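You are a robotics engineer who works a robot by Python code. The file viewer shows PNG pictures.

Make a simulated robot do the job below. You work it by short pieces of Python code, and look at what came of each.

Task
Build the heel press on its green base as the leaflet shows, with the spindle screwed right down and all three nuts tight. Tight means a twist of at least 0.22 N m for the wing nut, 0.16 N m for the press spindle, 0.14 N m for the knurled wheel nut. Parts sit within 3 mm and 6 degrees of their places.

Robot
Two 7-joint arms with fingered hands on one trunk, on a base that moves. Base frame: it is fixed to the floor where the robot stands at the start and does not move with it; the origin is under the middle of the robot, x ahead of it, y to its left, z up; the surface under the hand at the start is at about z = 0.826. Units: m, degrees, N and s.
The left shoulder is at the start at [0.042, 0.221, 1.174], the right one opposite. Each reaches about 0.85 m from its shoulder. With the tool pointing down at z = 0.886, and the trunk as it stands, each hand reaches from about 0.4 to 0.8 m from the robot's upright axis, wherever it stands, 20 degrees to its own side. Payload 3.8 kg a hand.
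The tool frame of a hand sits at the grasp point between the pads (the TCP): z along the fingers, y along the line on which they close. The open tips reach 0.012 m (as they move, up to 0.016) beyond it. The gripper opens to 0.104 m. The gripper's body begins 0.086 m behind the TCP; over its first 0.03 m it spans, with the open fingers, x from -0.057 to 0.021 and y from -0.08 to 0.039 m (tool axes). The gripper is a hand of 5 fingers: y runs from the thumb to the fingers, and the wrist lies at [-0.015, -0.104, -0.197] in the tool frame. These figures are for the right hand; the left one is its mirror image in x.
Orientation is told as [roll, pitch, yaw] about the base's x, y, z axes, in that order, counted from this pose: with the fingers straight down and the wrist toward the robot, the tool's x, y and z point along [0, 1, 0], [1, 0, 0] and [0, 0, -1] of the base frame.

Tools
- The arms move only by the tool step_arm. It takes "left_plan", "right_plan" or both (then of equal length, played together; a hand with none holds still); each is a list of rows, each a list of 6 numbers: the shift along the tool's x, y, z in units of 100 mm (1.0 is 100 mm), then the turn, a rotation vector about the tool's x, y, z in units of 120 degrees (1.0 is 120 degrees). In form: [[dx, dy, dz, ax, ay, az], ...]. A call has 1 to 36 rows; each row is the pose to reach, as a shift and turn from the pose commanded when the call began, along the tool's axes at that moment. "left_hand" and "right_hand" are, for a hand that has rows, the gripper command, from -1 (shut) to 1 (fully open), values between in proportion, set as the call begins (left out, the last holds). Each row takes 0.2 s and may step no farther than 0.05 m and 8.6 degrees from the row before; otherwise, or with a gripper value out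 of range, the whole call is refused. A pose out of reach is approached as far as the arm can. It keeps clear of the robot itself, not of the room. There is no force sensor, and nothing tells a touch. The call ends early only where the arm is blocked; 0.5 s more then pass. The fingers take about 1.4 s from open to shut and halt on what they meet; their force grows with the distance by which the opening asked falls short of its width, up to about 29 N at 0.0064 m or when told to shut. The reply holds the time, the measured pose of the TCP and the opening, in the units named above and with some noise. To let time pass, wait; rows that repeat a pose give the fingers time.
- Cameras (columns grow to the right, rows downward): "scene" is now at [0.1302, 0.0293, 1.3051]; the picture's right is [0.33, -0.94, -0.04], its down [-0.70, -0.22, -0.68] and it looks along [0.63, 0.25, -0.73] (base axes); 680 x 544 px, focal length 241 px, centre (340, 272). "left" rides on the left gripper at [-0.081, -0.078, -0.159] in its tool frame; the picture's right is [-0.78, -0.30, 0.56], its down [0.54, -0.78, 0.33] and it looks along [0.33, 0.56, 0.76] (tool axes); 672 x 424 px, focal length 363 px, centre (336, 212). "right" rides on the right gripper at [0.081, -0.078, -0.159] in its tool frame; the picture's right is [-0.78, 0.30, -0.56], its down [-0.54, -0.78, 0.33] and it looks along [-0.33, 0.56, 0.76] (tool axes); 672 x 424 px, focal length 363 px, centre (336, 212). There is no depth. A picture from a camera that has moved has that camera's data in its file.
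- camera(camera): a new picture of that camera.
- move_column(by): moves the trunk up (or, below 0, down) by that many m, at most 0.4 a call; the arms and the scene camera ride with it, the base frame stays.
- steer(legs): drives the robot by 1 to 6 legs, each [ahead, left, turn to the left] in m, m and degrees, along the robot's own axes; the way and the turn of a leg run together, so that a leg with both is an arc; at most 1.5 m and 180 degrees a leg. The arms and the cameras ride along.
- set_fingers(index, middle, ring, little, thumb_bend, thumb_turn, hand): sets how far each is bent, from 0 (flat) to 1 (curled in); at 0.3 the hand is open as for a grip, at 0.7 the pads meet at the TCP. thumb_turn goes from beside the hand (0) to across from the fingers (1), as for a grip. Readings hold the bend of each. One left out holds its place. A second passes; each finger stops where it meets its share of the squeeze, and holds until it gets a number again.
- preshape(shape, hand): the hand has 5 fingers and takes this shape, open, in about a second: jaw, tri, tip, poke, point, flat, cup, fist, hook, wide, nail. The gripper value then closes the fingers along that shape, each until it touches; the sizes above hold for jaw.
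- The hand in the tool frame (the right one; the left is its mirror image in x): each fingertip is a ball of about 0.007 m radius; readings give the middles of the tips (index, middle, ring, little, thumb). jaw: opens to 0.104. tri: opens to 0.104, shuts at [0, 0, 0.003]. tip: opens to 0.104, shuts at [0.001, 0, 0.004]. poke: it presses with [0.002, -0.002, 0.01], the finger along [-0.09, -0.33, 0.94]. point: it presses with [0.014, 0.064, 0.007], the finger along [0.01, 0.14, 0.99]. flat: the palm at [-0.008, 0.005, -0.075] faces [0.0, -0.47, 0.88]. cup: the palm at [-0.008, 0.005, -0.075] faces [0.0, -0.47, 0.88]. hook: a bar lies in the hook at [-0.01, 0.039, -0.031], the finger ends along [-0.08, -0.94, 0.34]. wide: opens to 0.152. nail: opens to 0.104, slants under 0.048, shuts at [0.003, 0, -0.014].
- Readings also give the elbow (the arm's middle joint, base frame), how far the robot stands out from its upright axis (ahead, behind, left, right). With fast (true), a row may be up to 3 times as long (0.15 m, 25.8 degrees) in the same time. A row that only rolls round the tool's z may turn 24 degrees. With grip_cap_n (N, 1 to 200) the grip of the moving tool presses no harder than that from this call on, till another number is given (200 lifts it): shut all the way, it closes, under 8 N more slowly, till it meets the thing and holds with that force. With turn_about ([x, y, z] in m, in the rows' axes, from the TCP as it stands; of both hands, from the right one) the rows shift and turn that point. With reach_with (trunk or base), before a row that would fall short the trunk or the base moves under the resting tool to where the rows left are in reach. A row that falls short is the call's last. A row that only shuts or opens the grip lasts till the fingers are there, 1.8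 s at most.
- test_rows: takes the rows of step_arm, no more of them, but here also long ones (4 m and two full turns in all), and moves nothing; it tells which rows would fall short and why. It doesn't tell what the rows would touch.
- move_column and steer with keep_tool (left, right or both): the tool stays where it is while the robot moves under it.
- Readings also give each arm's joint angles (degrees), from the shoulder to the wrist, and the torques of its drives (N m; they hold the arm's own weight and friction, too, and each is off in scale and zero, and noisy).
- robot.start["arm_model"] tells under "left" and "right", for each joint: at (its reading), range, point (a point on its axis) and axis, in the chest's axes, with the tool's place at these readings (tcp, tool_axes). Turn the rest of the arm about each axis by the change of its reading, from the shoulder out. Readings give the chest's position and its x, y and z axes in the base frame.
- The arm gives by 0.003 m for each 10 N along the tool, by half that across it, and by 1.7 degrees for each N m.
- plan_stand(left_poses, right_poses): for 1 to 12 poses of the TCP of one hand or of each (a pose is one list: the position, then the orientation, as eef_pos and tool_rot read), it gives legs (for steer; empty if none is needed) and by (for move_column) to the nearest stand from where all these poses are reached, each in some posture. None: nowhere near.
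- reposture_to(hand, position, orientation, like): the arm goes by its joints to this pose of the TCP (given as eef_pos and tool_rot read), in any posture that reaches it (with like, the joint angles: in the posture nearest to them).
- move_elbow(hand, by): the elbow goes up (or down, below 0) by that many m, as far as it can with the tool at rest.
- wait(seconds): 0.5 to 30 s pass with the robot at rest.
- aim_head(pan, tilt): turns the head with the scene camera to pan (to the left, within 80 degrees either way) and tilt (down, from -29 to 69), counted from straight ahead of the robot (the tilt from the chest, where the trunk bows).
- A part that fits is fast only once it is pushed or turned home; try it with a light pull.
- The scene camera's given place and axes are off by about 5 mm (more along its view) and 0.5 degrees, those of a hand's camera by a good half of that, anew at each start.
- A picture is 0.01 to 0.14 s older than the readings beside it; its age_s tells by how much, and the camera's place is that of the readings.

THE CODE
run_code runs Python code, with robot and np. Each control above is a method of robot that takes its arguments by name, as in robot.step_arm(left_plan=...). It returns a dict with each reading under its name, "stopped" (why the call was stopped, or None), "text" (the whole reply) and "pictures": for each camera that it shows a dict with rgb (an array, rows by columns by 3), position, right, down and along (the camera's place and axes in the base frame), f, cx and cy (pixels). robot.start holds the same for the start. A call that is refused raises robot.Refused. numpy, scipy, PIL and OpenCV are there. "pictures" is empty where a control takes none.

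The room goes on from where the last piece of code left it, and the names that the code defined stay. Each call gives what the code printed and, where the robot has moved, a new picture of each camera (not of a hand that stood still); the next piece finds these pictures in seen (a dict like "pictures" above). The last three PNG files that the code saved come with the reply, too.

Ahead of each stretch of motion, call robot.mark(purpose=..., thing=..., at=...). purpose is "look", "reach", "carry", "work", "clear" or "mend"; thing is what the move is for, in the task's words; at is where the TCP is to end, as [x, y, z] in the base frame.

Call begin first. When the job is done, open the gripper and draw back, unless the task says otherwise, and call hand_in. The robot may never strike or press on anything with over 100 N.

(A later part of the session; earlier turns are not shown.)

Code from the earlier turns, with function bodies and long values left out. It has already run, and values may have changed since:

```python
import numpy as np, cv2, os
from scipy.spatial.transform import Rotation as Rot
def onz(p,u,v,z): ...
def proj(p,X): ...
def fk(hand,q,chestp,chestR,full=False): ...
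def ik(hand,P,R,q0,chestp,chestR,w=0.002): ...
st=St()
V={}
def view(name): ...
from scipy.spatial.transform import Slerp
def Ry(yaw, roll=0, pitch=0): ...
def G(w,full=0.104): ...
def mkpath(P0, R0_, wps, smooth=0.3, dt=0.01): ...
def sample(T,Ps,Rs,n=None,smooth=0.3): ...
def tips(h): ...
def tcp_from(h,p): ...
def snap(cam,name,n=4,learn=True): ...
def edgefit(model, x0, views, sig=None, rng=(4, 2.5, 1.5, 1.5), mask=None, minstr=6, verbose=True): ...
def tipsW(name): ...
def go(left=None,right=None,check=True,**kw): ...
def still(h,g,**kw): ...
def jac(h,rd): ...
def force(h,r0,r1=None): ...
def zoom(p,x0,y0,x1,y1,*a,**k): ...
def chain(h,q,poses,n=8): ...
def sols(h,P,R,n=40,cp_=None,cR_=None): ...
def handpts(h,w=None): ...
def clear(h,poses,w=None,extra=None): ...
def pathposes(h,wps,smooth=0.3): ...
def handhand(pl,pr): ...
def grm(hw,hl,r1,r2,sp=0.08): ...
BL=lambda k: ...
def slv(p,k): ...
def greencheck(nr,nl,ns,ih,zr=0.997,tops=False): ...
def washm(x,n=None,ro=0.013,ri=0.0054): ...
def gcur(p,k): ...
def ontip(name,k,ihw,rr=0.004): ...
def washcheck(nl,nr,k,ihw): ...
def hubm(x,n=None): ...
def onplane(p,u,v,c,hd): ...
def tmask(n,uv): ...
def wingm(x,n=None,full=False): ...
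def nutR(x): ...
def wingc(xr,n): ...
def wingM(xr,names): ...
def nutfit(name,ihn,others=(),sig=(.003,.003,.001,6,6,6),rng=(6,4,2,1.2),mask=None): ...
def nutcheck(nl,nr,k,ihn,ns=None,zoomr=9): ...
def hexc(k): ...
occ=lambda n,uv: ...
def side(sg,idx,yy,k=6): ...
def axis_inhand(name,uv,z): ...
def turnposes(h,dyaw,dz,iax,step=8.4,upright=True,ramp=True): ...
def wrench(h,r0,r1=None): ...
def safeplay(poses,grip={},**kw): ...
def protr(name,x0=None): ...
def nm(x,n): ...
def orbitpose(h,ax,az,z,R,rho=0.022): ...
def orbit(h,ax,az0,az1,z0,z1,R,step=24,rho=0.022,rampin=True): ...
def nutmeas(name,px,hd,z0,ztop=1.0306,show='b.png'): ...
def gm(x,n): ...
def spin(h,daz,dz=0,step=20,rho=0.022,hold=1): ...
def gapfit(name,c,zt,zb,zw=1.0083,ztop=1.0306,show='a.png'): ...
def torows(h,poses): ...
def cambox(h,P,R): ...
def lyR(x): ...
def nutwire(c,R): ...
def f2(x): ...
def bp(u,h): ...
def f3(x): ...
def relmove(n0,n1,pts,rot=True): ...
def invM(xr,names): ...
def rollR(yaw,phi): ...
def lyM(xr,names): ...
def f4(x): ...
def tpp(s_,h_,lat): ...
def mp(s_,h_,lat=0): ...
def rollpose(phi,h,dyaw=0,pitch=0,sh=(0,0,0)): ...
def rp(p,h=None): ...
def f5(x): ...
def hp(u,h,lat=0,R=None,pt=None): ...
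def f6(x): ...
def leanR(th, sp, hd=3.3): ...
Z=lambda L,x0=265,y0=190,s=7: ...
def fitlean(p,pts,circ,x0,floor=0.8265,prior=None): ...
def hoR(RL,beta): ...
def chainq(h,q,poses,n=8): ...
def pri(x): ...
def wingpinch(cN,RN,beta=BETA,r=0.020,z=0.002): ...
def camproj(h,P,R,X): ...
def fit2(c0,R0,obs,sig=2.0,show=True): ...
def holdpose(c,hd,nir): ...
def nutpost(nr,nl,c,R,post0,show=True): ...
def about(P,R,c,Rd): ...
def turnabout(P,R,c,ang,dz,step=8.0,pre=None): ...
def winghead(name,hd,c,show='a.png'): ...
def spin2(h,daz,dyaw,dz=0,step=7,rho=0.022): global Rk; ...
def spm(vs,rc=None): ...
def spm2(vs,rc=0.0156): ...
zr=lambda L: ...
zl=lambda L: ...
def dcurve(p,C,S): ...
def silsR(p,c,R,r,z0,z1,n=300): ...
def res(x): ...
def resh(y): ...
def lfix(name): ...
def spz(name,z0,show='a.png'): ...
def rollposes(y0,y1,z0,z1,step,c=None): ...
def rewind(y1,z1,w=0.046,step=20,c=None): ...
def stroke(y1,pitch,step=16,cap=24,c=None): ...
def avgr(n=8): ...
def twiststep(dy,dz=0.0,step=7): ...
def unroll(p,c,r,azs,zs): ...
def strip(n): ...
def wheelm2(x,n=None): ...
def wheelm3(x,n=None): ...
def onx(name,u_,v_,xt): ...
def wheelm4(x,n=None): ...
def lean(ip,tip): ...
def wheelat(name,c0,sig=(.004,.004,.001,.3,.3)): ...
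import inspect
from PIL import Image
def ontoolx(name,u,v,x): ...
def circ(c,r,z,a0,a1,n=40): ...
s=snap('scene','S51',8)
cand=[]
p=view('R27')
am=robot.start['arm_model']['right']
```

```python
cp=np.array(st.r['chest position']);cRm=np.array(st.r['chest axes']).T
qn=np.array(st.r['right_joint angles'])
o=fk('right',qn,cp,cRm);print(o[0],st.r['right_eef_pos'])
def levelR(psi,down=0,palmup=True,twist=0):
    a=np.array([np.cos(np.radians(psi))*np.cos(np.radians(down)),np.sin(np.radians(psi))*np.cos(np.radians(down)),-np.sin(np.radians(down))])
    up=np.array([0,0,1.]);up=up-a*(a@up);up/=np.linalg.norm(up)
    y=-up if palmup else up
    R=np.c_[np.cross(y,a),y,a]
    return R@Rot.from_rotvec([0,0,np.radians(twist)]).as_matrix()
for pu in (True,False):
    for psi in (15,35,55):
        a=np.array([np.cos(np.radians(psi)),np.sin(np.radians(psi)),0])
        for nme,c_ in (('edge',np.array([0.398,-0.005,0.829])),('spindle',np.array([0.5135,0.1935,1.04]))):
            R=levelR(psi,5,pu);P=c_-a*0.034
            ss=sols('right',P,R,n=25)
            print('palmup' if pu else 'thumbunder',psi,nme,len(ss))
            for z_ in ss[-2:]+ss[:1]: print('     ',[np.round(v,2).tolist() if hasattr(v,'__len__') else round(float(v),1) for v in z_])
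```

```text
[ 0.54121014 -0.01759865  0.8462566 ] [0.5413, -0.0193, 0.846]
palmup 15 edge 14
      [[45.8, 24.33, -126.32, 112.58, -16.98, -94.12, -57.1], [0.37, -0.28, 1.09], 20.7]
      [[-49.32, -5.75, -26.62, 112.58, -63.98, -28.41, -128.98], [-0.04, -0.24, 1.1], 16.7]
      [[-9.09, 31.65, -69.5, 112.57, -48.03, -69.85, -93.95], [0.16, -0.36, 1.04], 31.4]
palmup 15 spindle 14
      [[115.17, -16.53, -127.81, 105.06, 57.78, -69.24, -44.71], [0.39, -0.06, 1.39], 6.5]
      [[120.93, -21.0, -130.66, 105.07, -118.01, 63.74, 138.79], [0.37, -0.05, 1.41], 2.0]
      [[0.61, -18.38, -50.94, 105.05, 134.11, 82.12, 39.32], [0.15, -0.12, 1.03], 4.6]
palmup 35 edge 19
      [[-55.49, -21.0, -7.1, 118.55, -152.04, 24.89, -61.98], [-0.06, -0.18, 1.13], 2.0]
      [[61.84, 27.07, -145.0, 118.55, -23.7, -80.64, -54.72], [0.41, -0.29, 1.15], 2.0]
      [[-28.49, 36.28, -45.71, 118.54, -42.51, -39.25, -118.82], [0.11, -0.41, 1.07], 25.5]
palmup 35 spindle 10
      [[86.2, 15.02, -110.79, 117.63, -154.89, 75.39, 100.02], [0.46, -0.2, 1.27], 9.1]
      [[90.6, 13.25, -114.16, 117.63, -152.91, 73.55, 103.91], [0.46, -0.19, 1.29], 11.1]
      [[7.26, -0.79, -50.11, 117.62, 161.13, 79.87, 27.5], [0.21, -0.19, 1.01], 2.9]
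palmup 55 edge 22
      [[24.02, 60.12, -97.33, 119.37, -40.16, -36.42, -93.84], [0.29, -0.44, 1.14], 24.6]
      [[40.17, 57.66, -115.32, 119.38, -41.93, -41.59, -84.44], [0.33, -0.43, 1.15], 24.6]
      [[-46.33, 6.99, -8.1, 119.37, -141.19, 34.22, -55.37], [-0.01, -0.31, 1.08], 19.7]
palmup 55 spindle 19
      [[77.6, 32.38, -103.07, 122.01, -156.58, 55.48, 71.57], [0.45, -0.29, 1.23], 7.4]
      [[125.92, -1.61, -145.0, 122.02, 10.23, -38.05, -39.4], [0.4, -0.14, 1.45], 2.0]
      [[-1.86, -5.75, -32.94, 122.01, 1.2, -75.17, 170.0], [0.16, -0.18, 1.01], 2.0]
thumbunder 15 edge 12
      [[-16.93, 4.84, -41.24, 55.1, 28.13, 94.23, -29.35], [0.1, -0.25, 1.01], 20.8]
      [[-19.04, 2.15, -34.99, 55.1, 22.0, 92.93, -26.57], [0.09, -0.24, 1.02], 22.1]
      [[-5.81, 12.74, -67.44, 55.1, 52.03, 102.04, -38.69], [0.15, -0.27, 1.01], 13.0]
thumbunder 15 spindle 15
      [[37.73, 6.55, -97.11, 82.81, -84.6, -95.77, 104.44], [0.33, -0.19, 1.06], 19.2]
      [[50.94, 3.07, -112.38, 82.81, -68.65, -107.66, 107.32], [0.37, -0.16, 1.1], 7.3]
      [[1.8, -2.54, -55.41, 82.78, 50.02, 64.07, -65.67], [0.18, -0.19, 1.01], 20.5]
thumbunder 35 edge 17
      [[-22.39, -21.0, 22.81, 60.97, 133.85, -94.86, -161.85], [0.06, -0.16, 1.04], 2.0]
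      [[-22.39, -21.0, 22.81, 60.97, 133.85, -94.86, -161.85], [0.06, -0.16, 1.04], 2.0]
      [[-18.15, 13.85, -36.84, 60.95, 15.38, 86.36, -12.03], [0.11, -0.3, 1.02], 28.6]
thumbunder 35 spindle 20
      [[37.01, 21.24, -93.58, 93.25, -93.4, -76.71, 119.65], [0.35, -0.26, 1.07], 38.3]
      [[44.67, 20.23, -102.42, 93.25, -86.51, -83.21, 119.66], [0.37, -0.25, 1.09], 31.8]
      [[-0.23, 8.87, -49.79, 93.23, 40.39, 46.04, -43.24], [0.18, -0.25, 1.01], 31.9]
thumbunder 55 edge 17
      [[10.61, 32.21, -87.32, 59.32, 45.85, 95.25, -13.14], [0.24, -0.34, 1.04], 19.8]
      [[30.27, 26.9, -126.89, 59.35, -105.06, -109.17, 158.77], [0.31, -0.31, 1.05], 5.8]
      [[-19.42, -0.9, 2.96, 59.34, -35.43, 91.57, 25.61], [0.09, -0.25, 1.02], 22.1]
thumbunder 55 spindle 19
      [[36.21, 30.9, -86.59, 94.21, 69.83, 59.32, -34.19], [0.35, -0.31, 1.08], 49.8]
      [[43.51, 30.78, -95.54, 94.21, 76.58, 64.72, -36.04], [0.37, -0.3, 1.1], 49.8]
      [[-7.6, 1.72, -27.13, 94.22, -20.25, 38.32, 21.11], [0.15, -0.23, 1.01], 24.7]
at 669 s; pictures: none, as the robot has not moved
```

```python
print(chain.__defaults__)
def avec(psi): return np.array([np.cos(np.radians(psi)),np.sin(np.radians(psi)),0])
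CE=np.array([0.398,-0.005,0.829]);CS=np.array([0.5135,0.1935,1.04])
for pe,ps in ((35,35),(45,35),(45,30)):
    print('---',pe,ps)
    Re=levelR(pe,5);Rs_=levelR(ps,5)
    Ra=Ry(30)
    Rm=Slerp([0,1],Rot.from_matrix([Ra,levelR(pe,5,True,90)]))([1]).as_matrix()[0]
    print('turn',np.degrees(Rot.from_matrix(Ra.T@Re).as_rotvec()).round(0), np.degrees(Rot.from_matrix(Ra.T@Re).magnitude()))
    ps_=[(np.array([0.40,-0.005,0.88]),Ra),(np.array([0.34,-0.05,0.87]),Slerp([0,1],Rot.from_matrix([Ra,Re]))([0.5]).as_matrix()[0]),(CE-avec(pe)*0.09,Re),(CE-avec(pe)*0.034,Re),(CE-avec(pe)*0.034+[0,0.03,0.24],Re),(CS-avec(ps)*0.034+[0,0,0.03],Rs_),(CS-avec(ps)*0.034,Rs_)]
    chain('right',qn,[(st.cmd['right'])]+ps_)
```

```text
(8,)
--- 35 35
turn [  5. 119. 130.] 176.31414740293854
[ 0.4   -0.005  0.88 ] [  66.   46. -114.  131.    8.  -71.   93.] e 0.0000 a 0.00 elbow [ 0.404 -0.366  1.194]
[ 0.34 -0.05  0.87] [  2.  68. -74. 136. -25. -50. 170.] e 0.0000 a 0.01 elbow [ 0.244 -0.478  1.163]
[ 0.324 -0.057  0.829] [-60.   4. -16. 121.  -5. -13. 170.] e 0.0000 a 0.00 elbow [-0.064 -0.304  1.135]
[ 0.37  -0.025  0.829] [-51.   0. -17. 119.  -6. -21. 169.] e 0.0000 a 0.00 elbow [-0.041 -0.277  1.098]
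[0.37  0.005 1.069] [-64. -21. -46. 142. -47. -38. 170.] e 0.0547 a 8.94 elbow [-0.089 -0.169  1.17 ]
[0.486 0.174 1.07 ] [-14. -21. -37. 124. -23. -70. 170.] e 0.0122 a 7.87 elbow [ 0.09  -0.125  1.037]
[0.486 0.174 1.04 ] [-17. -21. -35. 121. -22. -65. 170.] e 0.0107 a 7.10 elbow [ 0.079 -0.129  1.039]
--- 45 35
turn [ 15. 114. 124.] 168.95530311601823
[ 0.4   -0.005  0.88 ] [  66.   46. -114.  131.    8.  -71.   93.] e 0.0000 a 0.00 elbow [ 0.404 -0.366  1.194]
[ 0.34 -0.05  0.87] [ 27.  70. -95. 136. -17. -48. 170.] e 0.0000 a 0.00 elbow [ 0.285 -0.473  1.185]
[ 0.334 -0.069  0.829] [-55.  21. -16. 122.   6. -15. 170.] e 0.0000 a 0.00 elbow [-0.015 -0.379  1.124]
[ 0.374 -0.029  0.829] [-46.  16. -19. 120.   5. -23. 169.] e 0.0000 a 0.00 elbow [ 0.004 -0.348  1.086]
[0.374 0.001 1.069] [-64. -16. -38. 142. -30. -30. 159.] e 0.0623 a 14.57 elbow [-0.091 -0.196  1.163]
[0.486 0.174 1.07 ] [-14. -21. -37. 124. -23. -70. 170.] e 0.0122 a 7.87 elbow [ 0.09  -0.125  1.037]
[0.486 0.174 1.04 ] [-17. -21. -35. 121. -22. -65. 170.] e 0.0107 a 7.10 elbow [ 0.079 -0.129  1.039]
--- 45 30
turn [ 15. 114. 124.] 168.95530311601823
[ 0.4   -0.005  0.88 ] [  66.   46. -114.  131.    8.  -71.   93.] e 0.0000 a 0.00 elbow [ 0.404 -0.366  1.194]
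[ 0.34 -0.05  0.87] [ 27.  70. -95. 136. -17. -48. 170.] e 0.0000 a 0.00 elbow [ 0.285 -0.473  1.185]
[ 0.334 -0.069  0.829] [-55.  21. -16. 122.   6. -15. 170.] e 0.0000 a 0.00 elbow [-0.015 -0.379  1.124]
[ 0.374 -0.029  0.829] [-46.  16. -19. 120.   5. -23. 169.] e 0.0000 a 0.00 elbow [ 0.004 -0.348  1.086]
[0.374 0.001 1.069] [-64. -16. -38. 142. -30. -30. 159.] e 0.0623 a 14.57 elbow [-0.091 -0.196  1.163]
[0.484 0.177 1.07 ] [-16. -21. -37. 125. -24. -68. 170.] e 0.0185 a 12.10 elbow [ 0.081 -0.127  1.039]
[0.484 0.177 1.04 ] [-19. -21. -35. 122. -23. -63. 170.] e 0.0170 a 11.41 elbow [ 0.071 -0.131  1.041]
at 669 s; pictures: none, as the robot has not moved
```

```python
def longway(Ra,Rb,s):
    v=Rot.from_matrix(Ra.T@Rb).as_rotvec();a=np.linalg.norm(v)
    if v[2]>0: v=v/a*(a-2*np.pi)
    return Ra@Rot.from_rotvec(v*s).as_matrix()
for pe,ps in ((35,35),(45,35),(25,30)):
    print('---',pe,ps)
    Re=levelR(pe,5);Rs_=levelR(ps,5)
    Ra=Ry(30)
    ps_=[(np.array([0.40,-0.005,0.88]),Ra),(np.array([0.37,-0.03,0.89]),longway(Ra,Re,.33)),(np.array([0.34,-0.05,0.87]),longway(Ra,Re,.66)),(CE-avec(pe)*0.09,Re),(CE-avec(pe)*0.034,Re),(CE-avec(pe)*0.034+[0.04,0.03,0.12],Re),(CE-avec(pe)*0.034+[0.06,0.06,0.24],Re),(CS-avec(ps)*0.034+[0,0,0.03],Rs_),(CS-avec(ps)*0.034,Rs_)]
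    chain('right',qn,[(st.cmd['right'])]+ps_)
```

```text
--- 35 35
[ 0.4   -0.005  0.88 ] [  66.   46. -114.  131.    8.  -71.   93.] e 0.0000 a 0.00 elbow [ 0.404 -0.366  1.194]
[ 0.37 -0.03  0.89] [  77.   29. -132.  135.    6.  -87.   55.] e 0.0000 a 0.00 elbow [ 0.442 -0.282  1.214]
[ 0.34 -0.05  0.87] [  68.   18. -145.  130.   -9.  -97.    8.] e 0.0000 a 0.00 elbow [ 0.429 -0.237  1.168]
[ 0.324 -0.057  0.829] [  53.   33. -145.  121.  -33.  -85.  -58.] e 0.0000 a 0.00 elbow [ 0.384 -0.321  1.125]
[ 0.37  -0.025  0.829] [  58.   31. -140.  119.  -26.  -79.  -59.] e 0.0000 a 0.00 elbow [ 0.399 -0.309  1.14 ]
[0.41  0.005 0.949] [  74.   38. -133.  138.  -11.  -80.  -70.] e 0.0000 a 0.00 elbow [ 0.429 -0.327  1.21 ]
[0.43  0.035 1.069] [  46.   37.  -85.  142.    2.  -95. -106.] e 0.0252 a 4.42 elbow [ 0.38  -0.33   1.125]
[0.486 0.174 1.07 ] [  52.   18.  -79.  120.   10.  -88. -112.] e 0.0000 a 0.00 elbow [ 0.401 -0.234  1.123]
[0.486 0.174 1.04 ] [  50.   19.  -82.  118.    7.  -84. -111.] e 0.0000 a 0.00 elbow [ 0.394 -0.239  1.115]
--- 45 35
[ 0.4   -0.005  0.88 ] [  66.   46. -114.  131.    8.  -71.   93.] e 0.0000 a 0.00 elbow [ 0.404 -0.366  1.194]
[ 0.37 -0.03  0.89] [  76.   29. -134.  135.   -1.  -87.   54.] e 0.0000 a 0.00 elbow [ 0.441 -0.284  1.211]
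[ 0.34 -0.05  0.87] [  64.   27. -145.  131.  -23.  -92.   -1.] e 0.0000 a 0.00 elbow [ 0.417 -0.285  1.157]
[ 0.334 -0.069  0.829] [  55.   45. -145.  122.  -44.  -69.  -64.] e 0.0000 a 0.00 elbow [ 0.375 -0.375  1.152]
[ 0.374 -0.029  0.829] [  59.   41. -140.  120.  -35.  -65.  -66.] e 0.0000 a 0.00 elbow [ 0.391 -0.352  1.156]
[0.414 0.001 0.949] [  77.   47. -136.  139.  -16.  -65.  -78.] e 0.0000 a 0.00 elbow [ 0.413 -0.372  1.229]
[0.434 0.031 1.069] [  33.   44.  -70.  142.    7.  -78. -125.] e 0.0417 a 3.04 elbow [ 0.338 -0.374  1.11 ]
[0.486 0.174 1.07 ] [  42.   16.  -72.  120.    4.  -89. -121.] e 0.0000 a 0.00 elbow [ 0.37  -0.231  1.089]
[0.486 0.174 1.04 ] [  40.   17.  -74.  118.    2.  -85. -119.] e 0.0000 a 0.00 elbow [ 0.363 -0.238  1.082]
--- 25 30
[ 0.4   -0.005  0.88 ] [  66.   46. -114.  131.    8.  -71.   93.] e 0.0000 a 0.00 elbow [ 0.404 -0.366  1.194]
[ 0.37 -0.03  0.89] [  77.   29. -129.  134.   11.  -87.   55.] e 0.0000 a 0.00 elbow [ 0.443 -0.28   1.216]
[ 0.34 -0.05  0.87] [  74.    9. -145.  129.    7.  -99.   19.] e 0.0000 a 0.00 elbow [ 0.435 -0.188  1.19 ]
[ 0.316 -0.043  0.829] [  53.   20. -145.  118.  -19.  -97.  -48.] e 0.0000 a 0.00 elbow [ 0.388 -0.257  1.109]
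[ 0.367 -0.019  0.829] [  59.   21. -141.  116.  -15.  -90.  -50.] e 0.0000 a 0.00 elbow [ 0.406 -0.257  1.132]
[0.407 0.011 0.949] [  74.   26. -132.  135.   -1.  -92.  -60.] e 0.0000 a 0.00 elbow [ 0.44  -0.272  1.203]
[0.427 0.041 1.069] [  79.   28. -109.  142.   19. -100.  -73.] e 0.0080 a 1.80 elbow [ 0.45  -0.269  1.236]
[0.484 0.177 1.07 ] [  81.   14. -102.  117.   26.  -85.  -84.] e 0.0000 a 0.00 elbow [ 0.453 -0.198  1.244]
[0.484 0.177 1.04 ] [  79.   13. -105.  115.   23.  -83.  -82.] e 0.0000 a 0.00 elbow [ 0.45  -0.196  1.23 ]
at 669 s; pictures: none, as the robot has not moved
```

```python
ims=[]
for nme in ['R107','R109','R27']:
    p=view(nme);u,v=proj(p,np.array([[0.459,-0.0127,0.836]]))[0]
    hw=60 if nme!='R27' else 24
    v0=min(v-hw,424-2*hw)
    zoom(p,u-hw,v0,u+hw,v0+2*hw,600/(2*hw),'t.png',gamma=0.45);ims.append(np.array(Image.open('t.png'))[:590,:590,:3])
Image.fromarray(np.hstack(ims)).save('a.png')
vs=[]
for k in V:
    try:
        p=view(k);c_=np.array([0.459,-0.0127,0.836]);d=c_-np.array(p['position']);uv=proj(p,c_[None])[0]
        if d@np.array(p['along'])>0 and 20<uv[0]<650 and 20<uv[1]<404: vs.append((round(float(np.linalg.norm(d)),3),round(float(np.degrees(np.arcsin(-d[2]/np.linalg.norm(d)))),0),k,uv.round().tolist()))
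    except Exception as ex: pass
print(sorted(vs)[:40])
```

```text
[(0.154, 78.0, 'R109', [180.0, 369.0]), (0.154, 79.0, 'R110', [181.0, 366.0]), (0.164, 75.0, 'R101', [197.0, 377.0]), (0.164, 79.0, 'R108', [172.0, 367.0]), (0.166, 78.0, 'R112', [175.0, 373.0]), (0.17, 77.0, 'R113', [179.0, 375.0]), (0.179, 79.0, 'R111', [168.0, 369.0]), (0.193, 80.0, 'R107', [158.0, 365.0]), (0.236, 75.0, 'R23', [115.0, 253.0]), (0.25, 43.0, 'R29', [124.0, 39.0]), (0.25, 76.0, 'R24', [115.0, 258.0]), (0.287, 59.0, 'L30', [556.0, 370.0]), (0.288, 49.0, 'R30', [113.0, 90.0]), (0.294, 49.0, 'R28', [121.0, 104.0]), (0.333, 69.0, 'L52', [571.0, 390.0]), (0.363, 69.0, 'L63', [560.0, 203.0]), (0.374, 69.0, 'L62', [560.0, 207.0]), (0.379, 84.0, 'R32', [142.0, 358.0]), (0.38, 85.0, 'R31', [142.0, 358.0]), (0.381, 85.0, 'R33', [142.0, 358.0]), (0.381, 85.0, 'R34', [142.0, 357.0]), (0.382, 77.0, 'L51', [594.0, 393.0]), (0.383, 70.0, 'L61', [559.0, 212.0]), (0.388, 63.0, 'R27', [189.0, 205.0]), (0.395, 71.0, 'R74', [469.0, 361.0]), (0.413, 77.0, 'L50', [586.0, 398.0]), (0.416, 56.0, 'R79', [338.0, 362.0]), (0.417, 56.0, 'R81', [330.0, 308.0]), (0.418, 56.0, 'R80', [332.0, 311.0]), (0.435, 63.0, 'R48', [105.0, 314.0]), (0.435, 63.0, 'R49', [105.0, 314.0]), (0.435, 63.0, 'R51', [105.0, 314.0]), (0.435, 63.0, 'R52', [105.0, 314.0]), (0.435, 63.0, 'R59', [104.0, 313.0]), (0.436, 63.0, 'R50', [107.0, 313.0]), (0.436, 63.0, 'R53', [105.0, 311.0]), (0.436, 63.0, 'R54', [105.0, 311.0]), (0.436, 63.0, 'R60', [105.0, 314.0]), (0.436, 63.0, 'R61', [105.0, 314.0]), (0.436, 63.0, 'R62', [105.0, 314.0])]
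at 669 s; pictures: t.png, a.png
```

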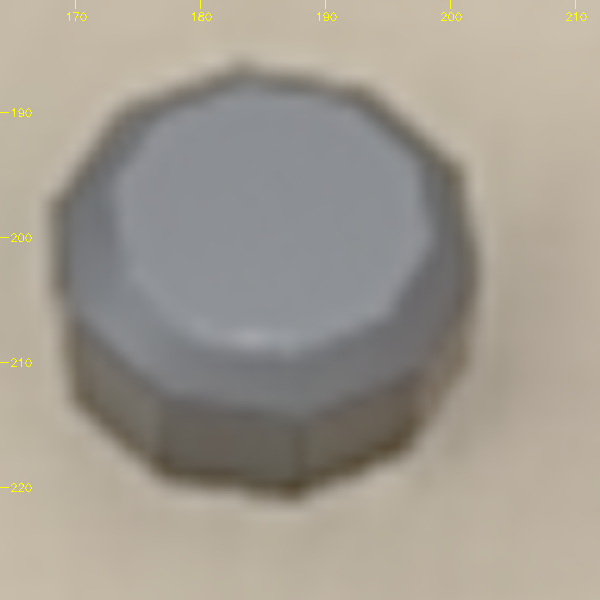

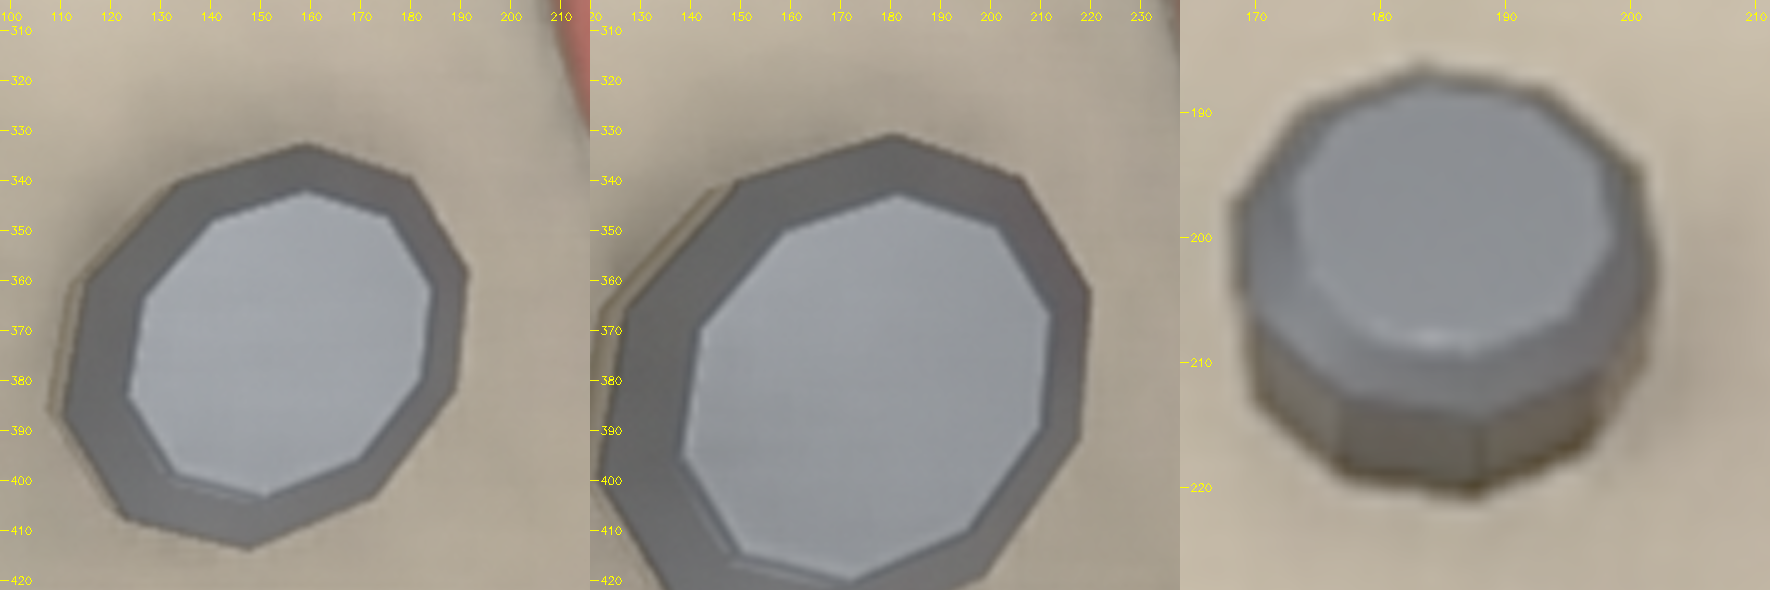

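```python
ims=[]
for nme in ['R29','R30']:
    p=view(nme);u,v=proj(p,np.array([[0.459,-0.0127,0.836]]))[0]
    hw=45
    zoom(p,u-hw,max(0,v-hw),u+hw,max(0,v-hw)+2*hw,9,'t.png',gamma=0.45);ims.append(np.array(Image.open('t.png'))[:800,:800,:3])
Image.fromarray(np.hstack(ims)).save('a.png')
def knutm(x,n=None,geo=None,cam=None):
    # x: cx,cy,zbottom,heading, R, Rtop, hwall, htop
    c=x[:3];a0=x[3];R_,Rt,hw,ht=x[4:8] if geo is None else geo
    cam=np.array(view(n)['position']) if n is not None else cam
    a=np.radians(a0+36*np.arange(11));U=np.c_[np.cos(a),np.sin(a),0*a];out=[]
    for i in range(10):
        A,B=U[i],U[i+1];mid=(A+B)/np.linalg.norm(A+B)
        sg=lambda P,Q:P+np.linspace(.15,.85,6)[:,None]*(Q-P)
        out.append(sg(c+A*Rt+[0,0,ht],c+B*Rt+[0,0,ht]))
        d=cam-(c0k+mid*0.015+[0,0,.012]);d/=np.linalg.norm(d)
        mid0=np.array([np.cos(np.radians(a0k+36*i+18)),np.sin(np.radians(a0k+36*i+18)),0])
        if d@(mid0+[0,0,1])>0.25: out.append(sg(c+A*R_+[0,0,hw],c+B*R_+[0,0,hw]))
        if d@mid0>0.3: out.append(sg(c+A*R_,c+B*R_))
    return out
p=view('R107');print(np.round(onz(p,159,333,0.840),4),np.round(onz(p,148,413.5,0.840),4),np.round(onz(p,160,342,0.843),4),np.round(onz(p,151,403,0.843),4))
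```

```text
[ 0.4652 -0.0005  0.84  ] [ 0.4463 -0.0262  0.84  ] [ 0.4632 -0.004   0.843 ] [ 0.4488 -0.023   0.843 ]
at 669 s; pictures: t.png, a.png
```

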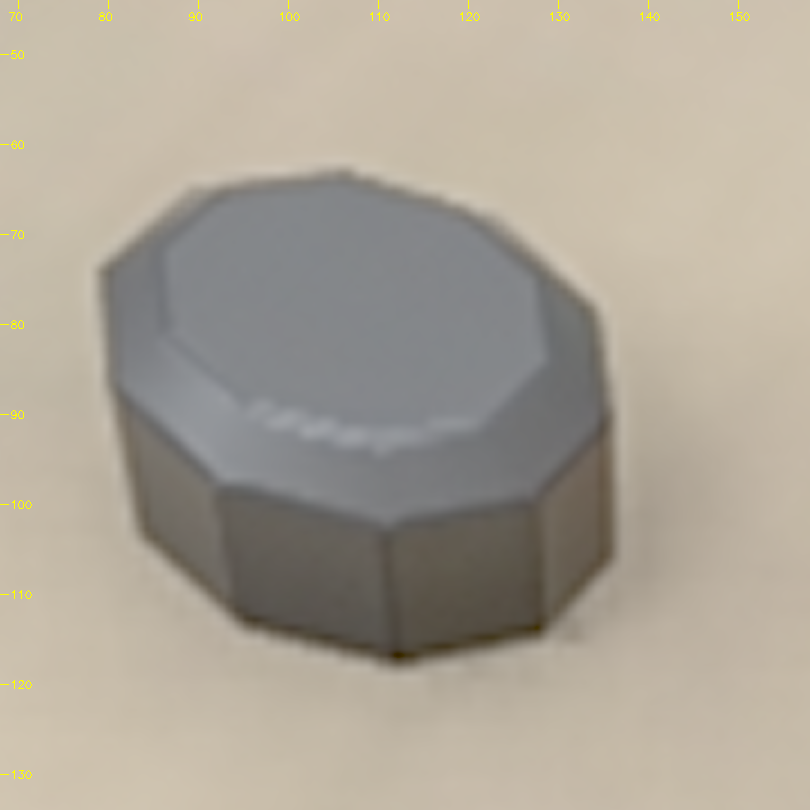

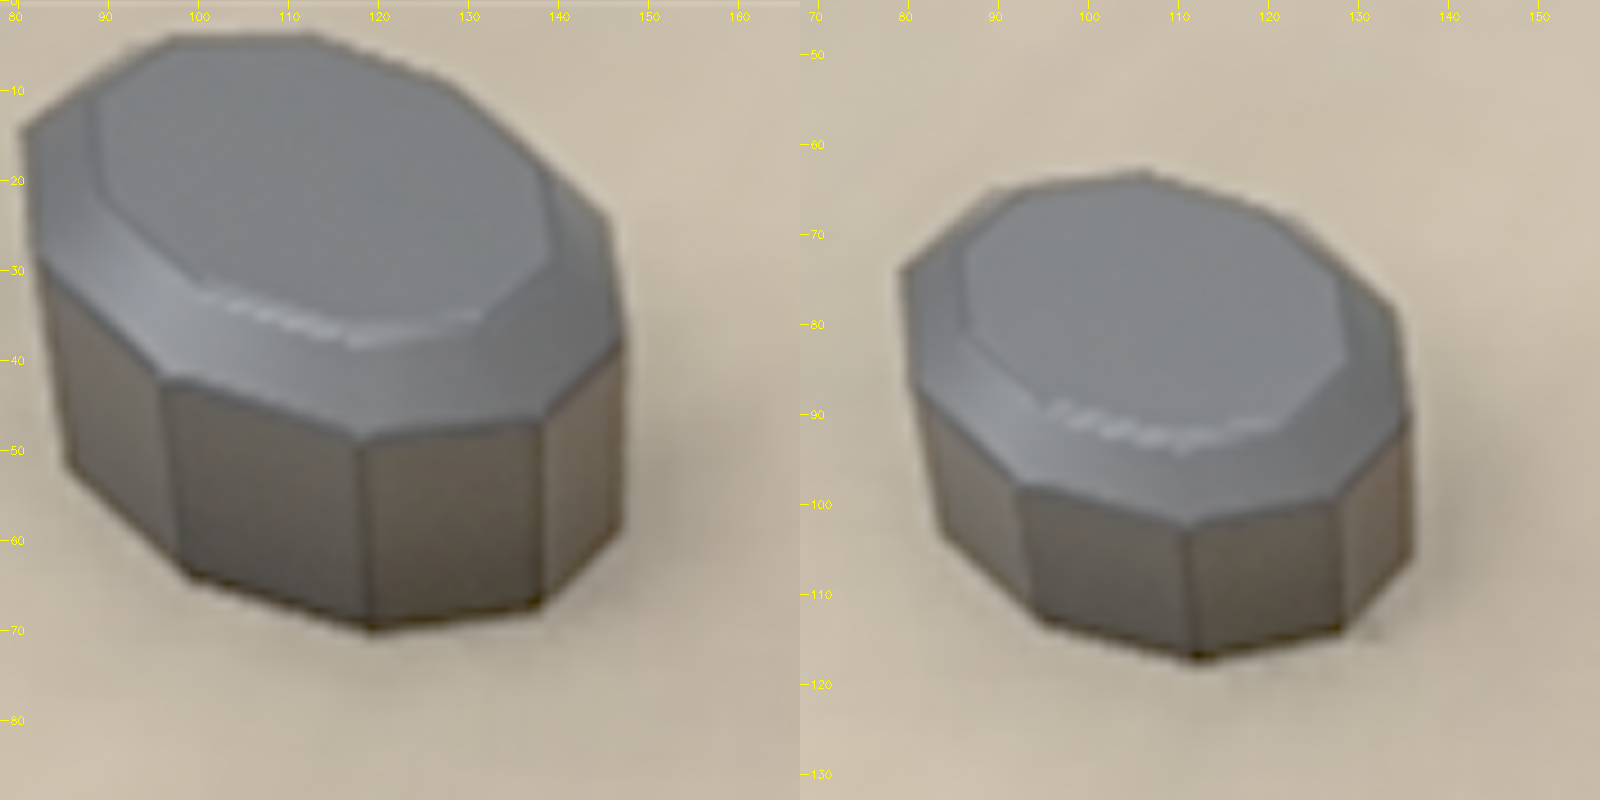

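```python
a0k=53.5
for nme,(u,v) in [('R29',(113.5,21)),('R30',(107.5,78.5)),('R107',(155,372.5))]:
    p=view(nme);c0k=onz(p,u,v,0.8435)-[0,0,0.017]
    x=edgefit(knutm,np.r_[c0k,a0k,0.016,0.012,0.013,0.017],{nme:p},sig=[.003,.003,.0001,10,.003,.003,.004,.004],rng=(5,3,2,1.5))
    print(nme,np.round(x,4))
    if nme=='R29': zoom(p,70,0,160,90,9,'a.png',gamma=0.45,marks=knutm(x,nme))
```

```text
fit [ 0.4552 -0.0136  0.8265 52.9971  0.0158  0.0118  0.0165  0.02  ] n {'R29': 119} med 0.14
R29 [ 0.4552 -0.0136  0.8265 52.9971  0.0158  0.0118  0.0165  0.02  ]
fit [ 0.4571 -0.0141  0.8265 53.2514  0.0157  0.0119  0.0163  0.0202] n {'R30': 131} med 0.16
R30 [ 0.4571 -0.0141  0.8265 53.2514  0.0157  0.0119  0.0163  0.0202]
fit [ 0.4558 -0.0134  0.8265 53.6569  0.0164  0.0117  0.0128  0.0172] n {'R107': 120} med 0.12
R107 [ 0.4558 -0.0134  0.8265 53.6569  0.0164  0.0117  0.0128  0.0172]
at 669 s; pictures: a.png
```

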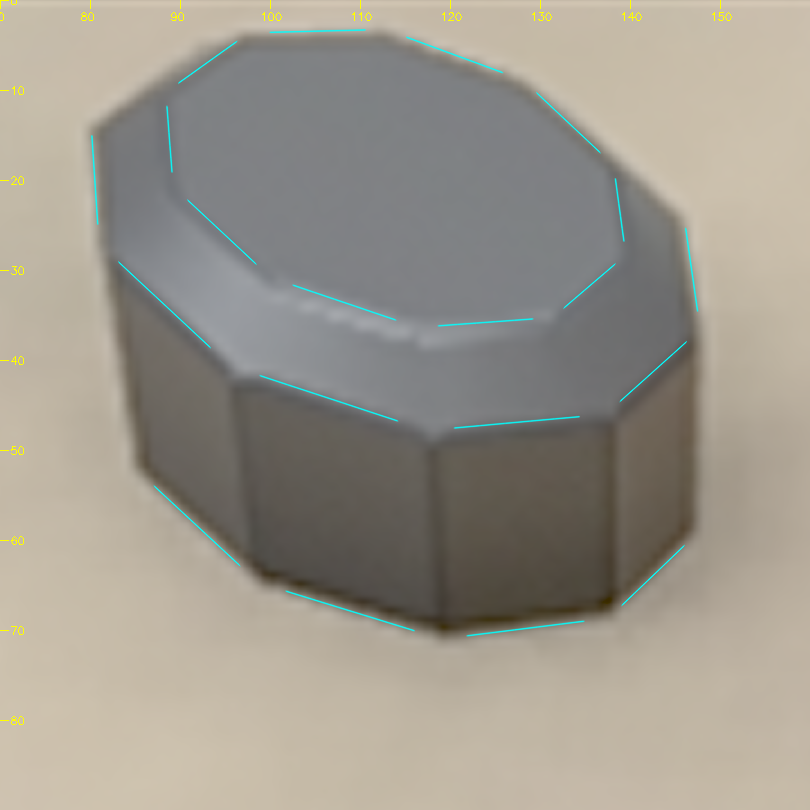

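```python
KGEO=(0.0158,0.0118,0.0163,0.0201)
KN=np.array([0.456,-0.0135,0.8265])
R71=Ry(71)
Pn=np.array([KN[0],KN[1],0.864])
robot.mark(purpose='mend',thing='knurled wheel nut',at=[float(KN[0]),float(KN[1]),0.8385])
go(right=[(np.array([0.540,-0.021,0.862]),Ry(32),0.06),(np.array([0.50,-0.017,0.870]),Ry(52),0.10,60),(Pn,R71,0.08,60)],gr=G(0.046))
tips('right')
def knutat(name,c0,a0,sig=(.004,.004,.001,10),file='b.png',hand='right'):
    global c0k,a0k
    p=view(name);c0k=np.array(c0,float);a0k=a0
    x=edgefit(lambda x,n=None:knutm(x,n,KGEO),np.r_[c0,a0],{name:p},sig=list(sig),rng=(6,4,2,1.5))
    Pv,Rv=tcp_from(hand,V[name]['raw']);print('nut bottom in tool',np.round(Rv.T@(x[:3]-Pv),4))
    u,v=proj(p,x[None,:3]+[0,0,.012])[0]
    zoom(p,u-70,v-70,u+70,min(v+70,424),6,file,gamma=0.45,marks=knutm(x,name,KGEO)+list(tipsW(name)));return x
snap('right','R114',4)
xk=knutat('R114',KN,53.3)
```

```text
t=671.4 stopped=None
 right pos [ 0.4572 -0.0133  0.8653] rot [-0.1, -0.1, 71.2] w 0.0470 err(mm) [1.2 0.2 1.3] (deg) [ 0.1 -0.1  0.2]
   q [87.1, 48.9, -130.1, 117.2, 28.9, -22.7, 50.2] tq [17.71, 0.34, 8.15, 2.47, 0.05, 0.96, 0.1] elbow [0.4219, -0.3792, 1.2671]
 TEXT: ["right joints allow a turn about the tool's z of: [150.0, -10.0]"]
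right tri w 0.047 bend [0.52, 0.52, 0.95, 0.96, 0.51, 1.0] tips [[0.0087, 0.0302, 0.0038], [-0.0088, 0.0294, 0.0044], [-0.0243, -0.0069, -0.0557], [-0.0356, -0.0078, -0.0617], [0.0005, -0.0311, 0.0034]]
fit [ 0.4548 -0.0143  0.828  51.9995] n {'R114': 118} med 0.40
nut bottom in tool [ 0.0014 -0.0007  0.0374]
at 671 s; pictures: scene, right, b.png
```

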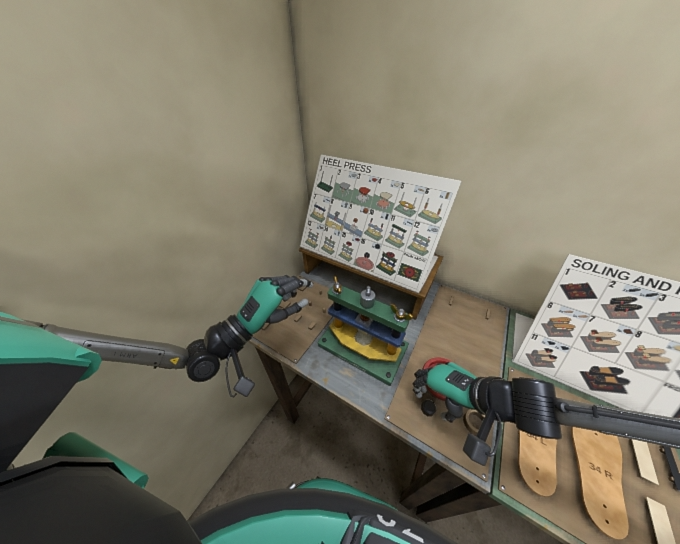

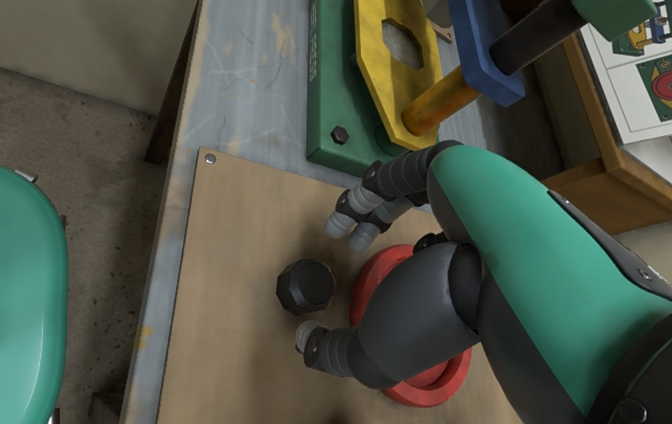

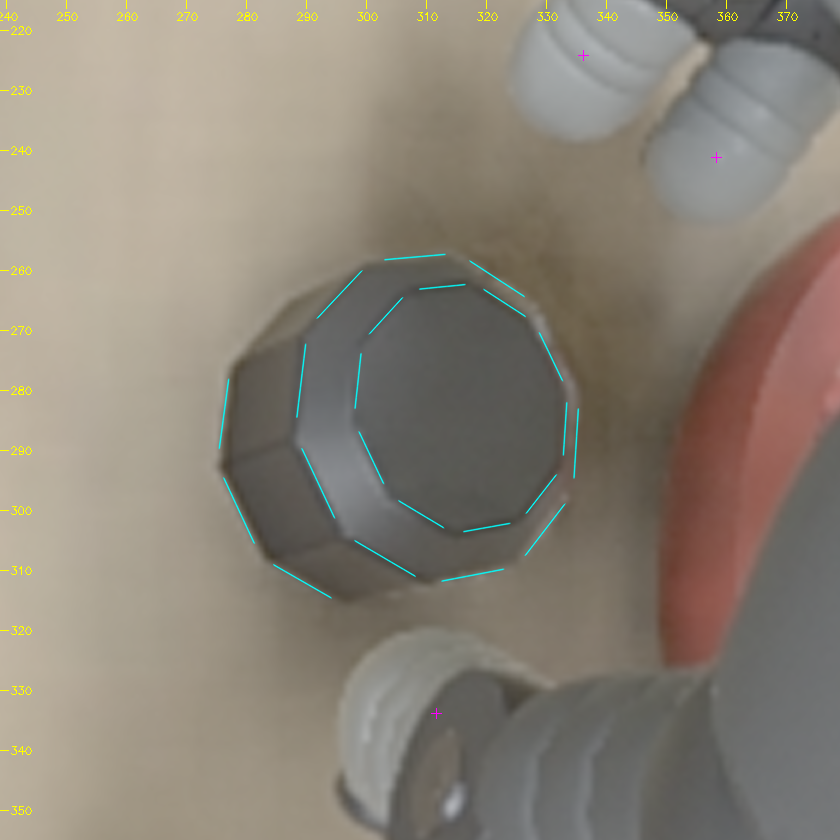

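```python
Pg=st.cmd['right'][0]+R71@np.array([0.0012,0,0.0245])
go(right=[(Pg,R71,0.04)],quiet=True)
r=still('right',-1,grip_cap_n=12)
tips('right')
snap('right','R115',3,learn=False)
xk=knutat('R115',xk[:3],52.5)
p=view('R114')
zoom(p,100,130,260,424,3.4,'a.png',gamma=0.7)
```

```text
t=674.4 stopped=None
 right pos [ 0.455  -0.0146  0.8395] rot [0.0, -0.1, 71.1] w 0.0221 err(mm) [ 0.1 -1.5  0. ] (deg) [ 0.1 -0.   0.1]
   q [81.5, 48.2, -127.8, 113.7, 25.1, -22.0, 51.3] tq [17.1, 0.47, 8.85, 3.1, -0.03, 0.8, 0.19] elbow [0.4199, -0.3732, 1.2446]
 TEXT: ["right joints allow a turn about the tool's z of: [150.0, -20.0]"]
right tri w 0.0221 bend [0.62, 0.62, 0.98, 0.99, 0.6, 1.0] tips [[0.0088, 0.0166, 0.0038], [-0.0089, 0.0172, 0.0039], [-0.0244, -0.0069, -0.0599], [-0.0365, -0.0083, -0.0668], [-0.0004, -0.0204, 0.0028]]
fit [ 0.4553 -0.0172  0.8283 55.3679] n {'R115': 115} med 0.61
nut bottom in tool [ 0.     -0.0019  0.0124]
at 674 s; pictures: scene, right, b.png, a.png
```

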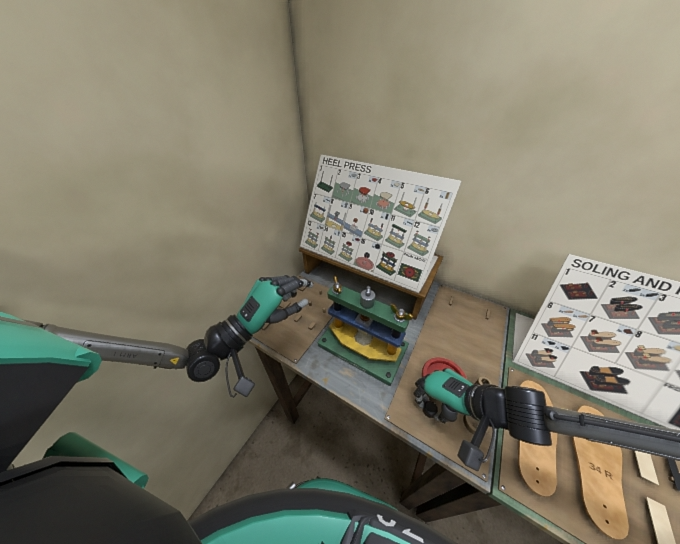

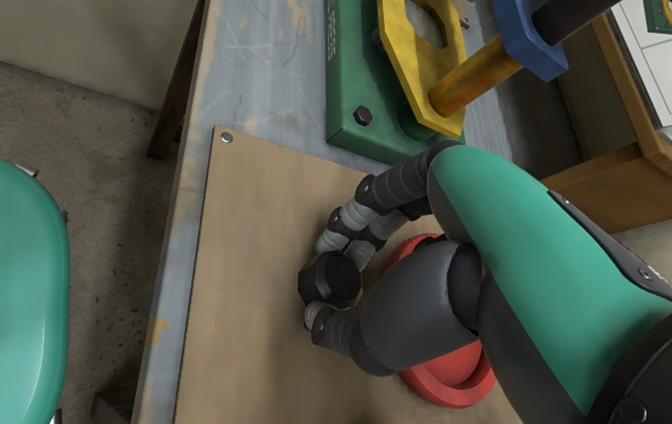

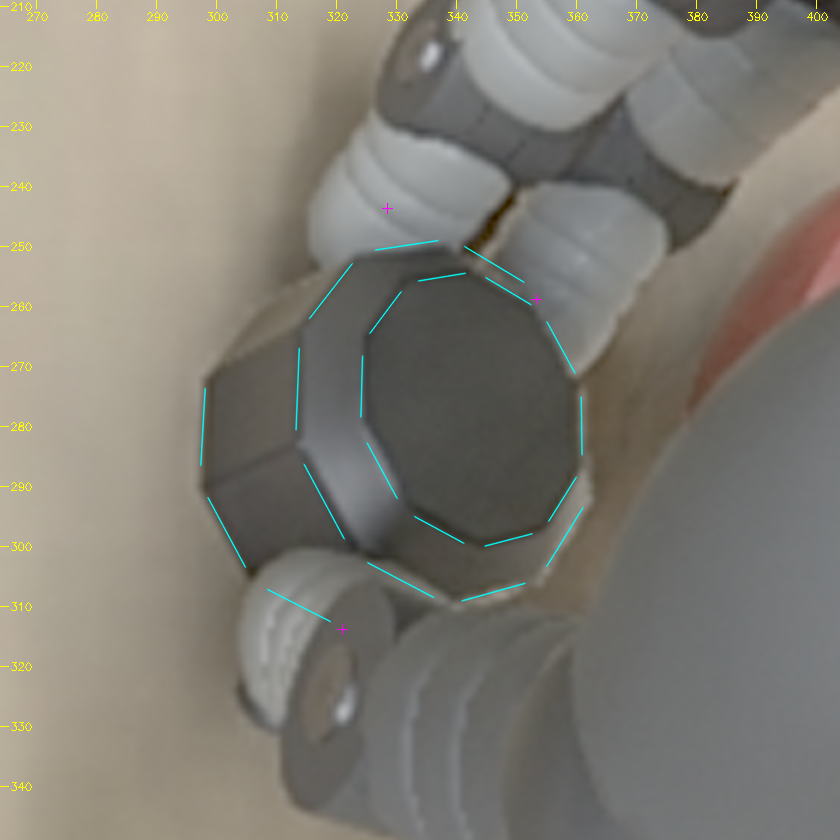

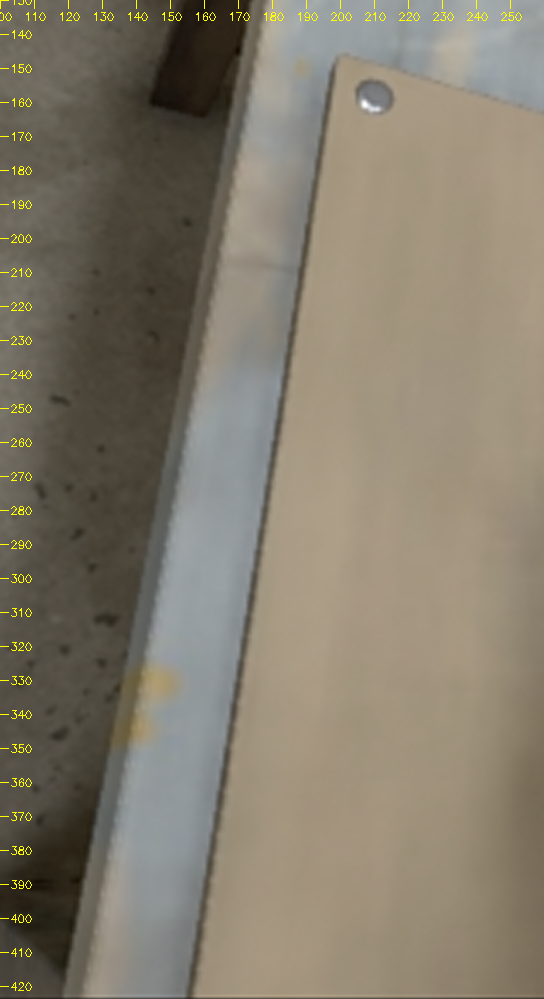

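```python
def scanedge(p,v,u0,u1):
    g=p['rgb'][v-1:v+2,u0:u1].astype(float).mean(0);return g
for nme in ('R114','R115'):
    p=view(nme);print(nme,'cam',np.round(p['position'],4))
    for v in (200,300,400):
        row=p['rgb'][v].astype(float).mean(1)
        um=proj(p,np.array([[0.383+0.0635*(0.061-y),y,0.827] for y in np.linspace(-0.1,0.1,50)]));u0=int(np.interp(v,um[::-1,1],um[::-1,0]))
        k_=u0-8+np.argmin(row[u0-8:u0+8]);
        g=np.diff(row);kb=k_-45+np.argmax(g[k_-45:k_-12])
        print(v,'mat edge px',k_,np.round(onz(p,k_+0.9,v,0.8275),4),'bench',kb,np.round(onz(p,kb+0.5,v,0.823),4), np.round(row[k_-3:k_+4]))
Pd=np.array([0.4225,-0.094,Pg[2]-0.0005])
robot.mark(purpose='mend',thing='knurled wheel nut',at=[float(v) for v in Pd])
go(right=[(Pg+[-0.002,-0.005,0.008],R71,0.04),(Pd+[0.002,0.005,0.009],R71,0.10),(Pd,R71,0.03)])
print(force('right',st.log[-2][2]))
```

```text
R114 cam [ 0.3541 -0.0638  1.0212]
200 mat edge px 190 [0.3845 0.0238 0.8275] bench 165 [0.3727 0.022  0.823 ] [ 93.  92.  84.  45.  70. 113. 118.]
300 mat edge px 175 [ 0.3879 -0.0301  0.8275] bench 146 [ 0.3755 -0.0312  0.823 ] [114. 113.  65.  48.  92. 113. 118.]
400 mat edge px 159 [ 0.3902 -0.0737  0.8275] bench 122 [ 0.3759 -0.074   0.823 ] [ 91.  91.  81.  53.  65.  96. 106.]
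R115 cam [ 0.3537 -0.0646  0.9967]
200 mat edge px 203 [0.3861 0.0132 0.8275] bench 175 [0.3741 0.0113 0.823 ] [ 95.  96.  86.  50.  65. 107. 122.]
300 mat edge px 190 [ 0.3892 -0.0348  0.8275] bench 158 [ 0.377  -0.0359  0.823 ] [113. 103.  52.  45.  84. 113. 122.]
400 mat edge px 176 [ 0.3914 -0.0738  0.8275] bench 141 [ 0.3793 -0.074   0.823 ] [ 93.  90.  55.  50.  78.  96. 104.]
t=676.7 stopped=None
 right pos [ 0.4227 -0.0946  0.8393] rot [0.0, -0.1, 71.1] w 0.0242 err(mm) [ 0.2 -0.6  0.3] (deg) [ 0.1 -0.   0.1]
   q [75.2, 67.1, -125.6, 122.3, 25.8, -19.4, 35.9] tq [11.8, 1.29, 6.97, 3.18, 0.03, 0.75, 0.28] elbow [0.3553, -0.4502, 1.2434]
 TEXT: ["right joints allow a turn about the tool's z of: [150.0, -10.0]"]
[ 3.  -1.4  7.1]
at 677 s; pictures: scene, right
```

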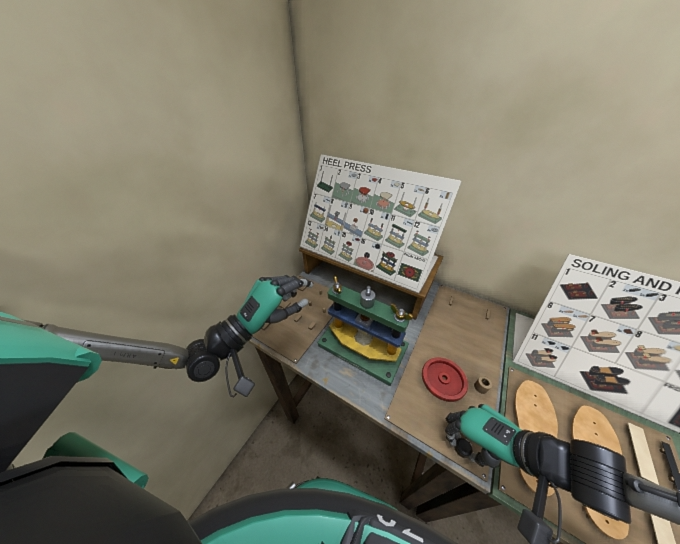

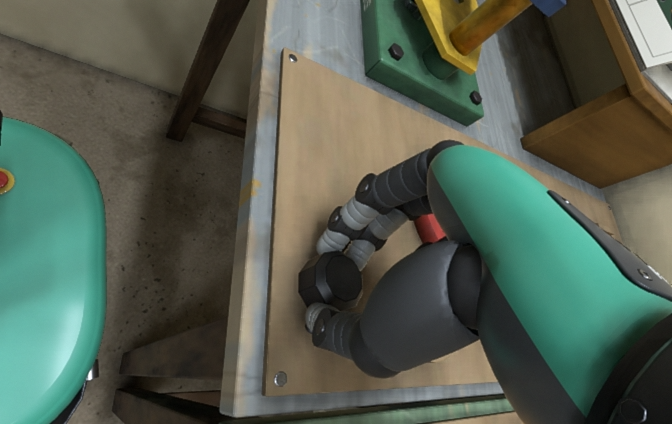

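```python
p=snap('right','R116',4,learn=False)
print('cam',np.round(p['position'],4))
zoom(p,215,150,305,270,7,'a.png',gamma=0.8)
for v in (170,220,300):
    print(v,np.round(p['rgb'][v,225:290].astype(float).mean(1)).astype(int).tolist())
RD=Ry(8,0,0)
Ph=np.array([0.5432,-0.0218,0.858])
robot.mark(purpose='mend',thing='red wheel',at=[0.5432,-0.0218,0.843])
P0_=st.cmd['right'][0]
ps_=[st.cmd['right']]*2+pathposes('right',[(P0_+[0,0,0.025],R71,0.07),(np.array([0.47,-0.06,0.872]),Ry(45),0.12,70),(np.array([0.535,-0.025,0.868]),Ry(12),0.12,70),(Ph,RD,0.05,60)])
r=safeplay({'right':ps_},{'right':G(0.036)})
tips('right')
snap('right','R117',4);st.wa=8
xw=wheelat('R117',(0.543,-0.0218,0.8425))
```

```text
cam [ 0.3205 -0.1441  0.996 ]
170 [47, 45, 45, 47, 46, 45, 44, 44, 42, 42, 44, 42, 41, 44, 44, 43, 44, 57, 62, 62, 63, 63, 63, 63, 64, 65, 62, 73, 115, 125, 134, 141, 141, 142, 138, 136, 136, 137, 138, 139, 138, 138, 138, 137, 132, 127, 122, 119, 118, 61, 39, 54, 97, 123, 129, 129, 131, 132, 134, 135, 134, 135, 134, 135, 135]
220 [41, 45, 46, 46, 46, 45, 42, 42, 42, 40, 42, 38, 49, 67, 69, 67, 67, 67, 67, 69, 70, 70, 68, 78, 110, 126, 137, 143, 139, 138, 138, 137, 137, 136, 136, 136, 136, 136, 136, 135, 134, 132, 131, 129, 129, 126, 80, 50, 49, 71, 106, 121, 121, 121, 123, 124, 125, 126, 128, 128, 129, 129, 128, 129, 129]
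300 [35, 35, 35, 32, 43, 80, 80, 76, 77, 77, 76, 76, 78, 78, 77, 76, 78, 109, 124, 141, 144, 148, 147, 148, 148, 146, 145, 145, 143, 142, 142, 142, 142, 141, 138, 134, 128, 122, 117, 113, 111, 101, 56, 44, 48, 67, 89, 101, 102, 102, 101, 102, 101, 100, 100, 99, 98, 95, 94, 92, 92, 89, 86, 83, 80]
Traceback (most recent call last):
  File "code353", line 12, in <module>
    r=safeplay({'right':ps_},{'right':G(0.036)})
  File "code175", line 21, in safeplay
    r=play(poses,grip,**kw)
  File "code10", line 42, in play
    r=upd(robot.step_arm(**a,**kw))
          ~~~~~~~~~~~~~~^^^^^^^^^^
Refused: row 6 steps farther than a row can; nothing moved
at 677 s; pictures: scene, a.png
```

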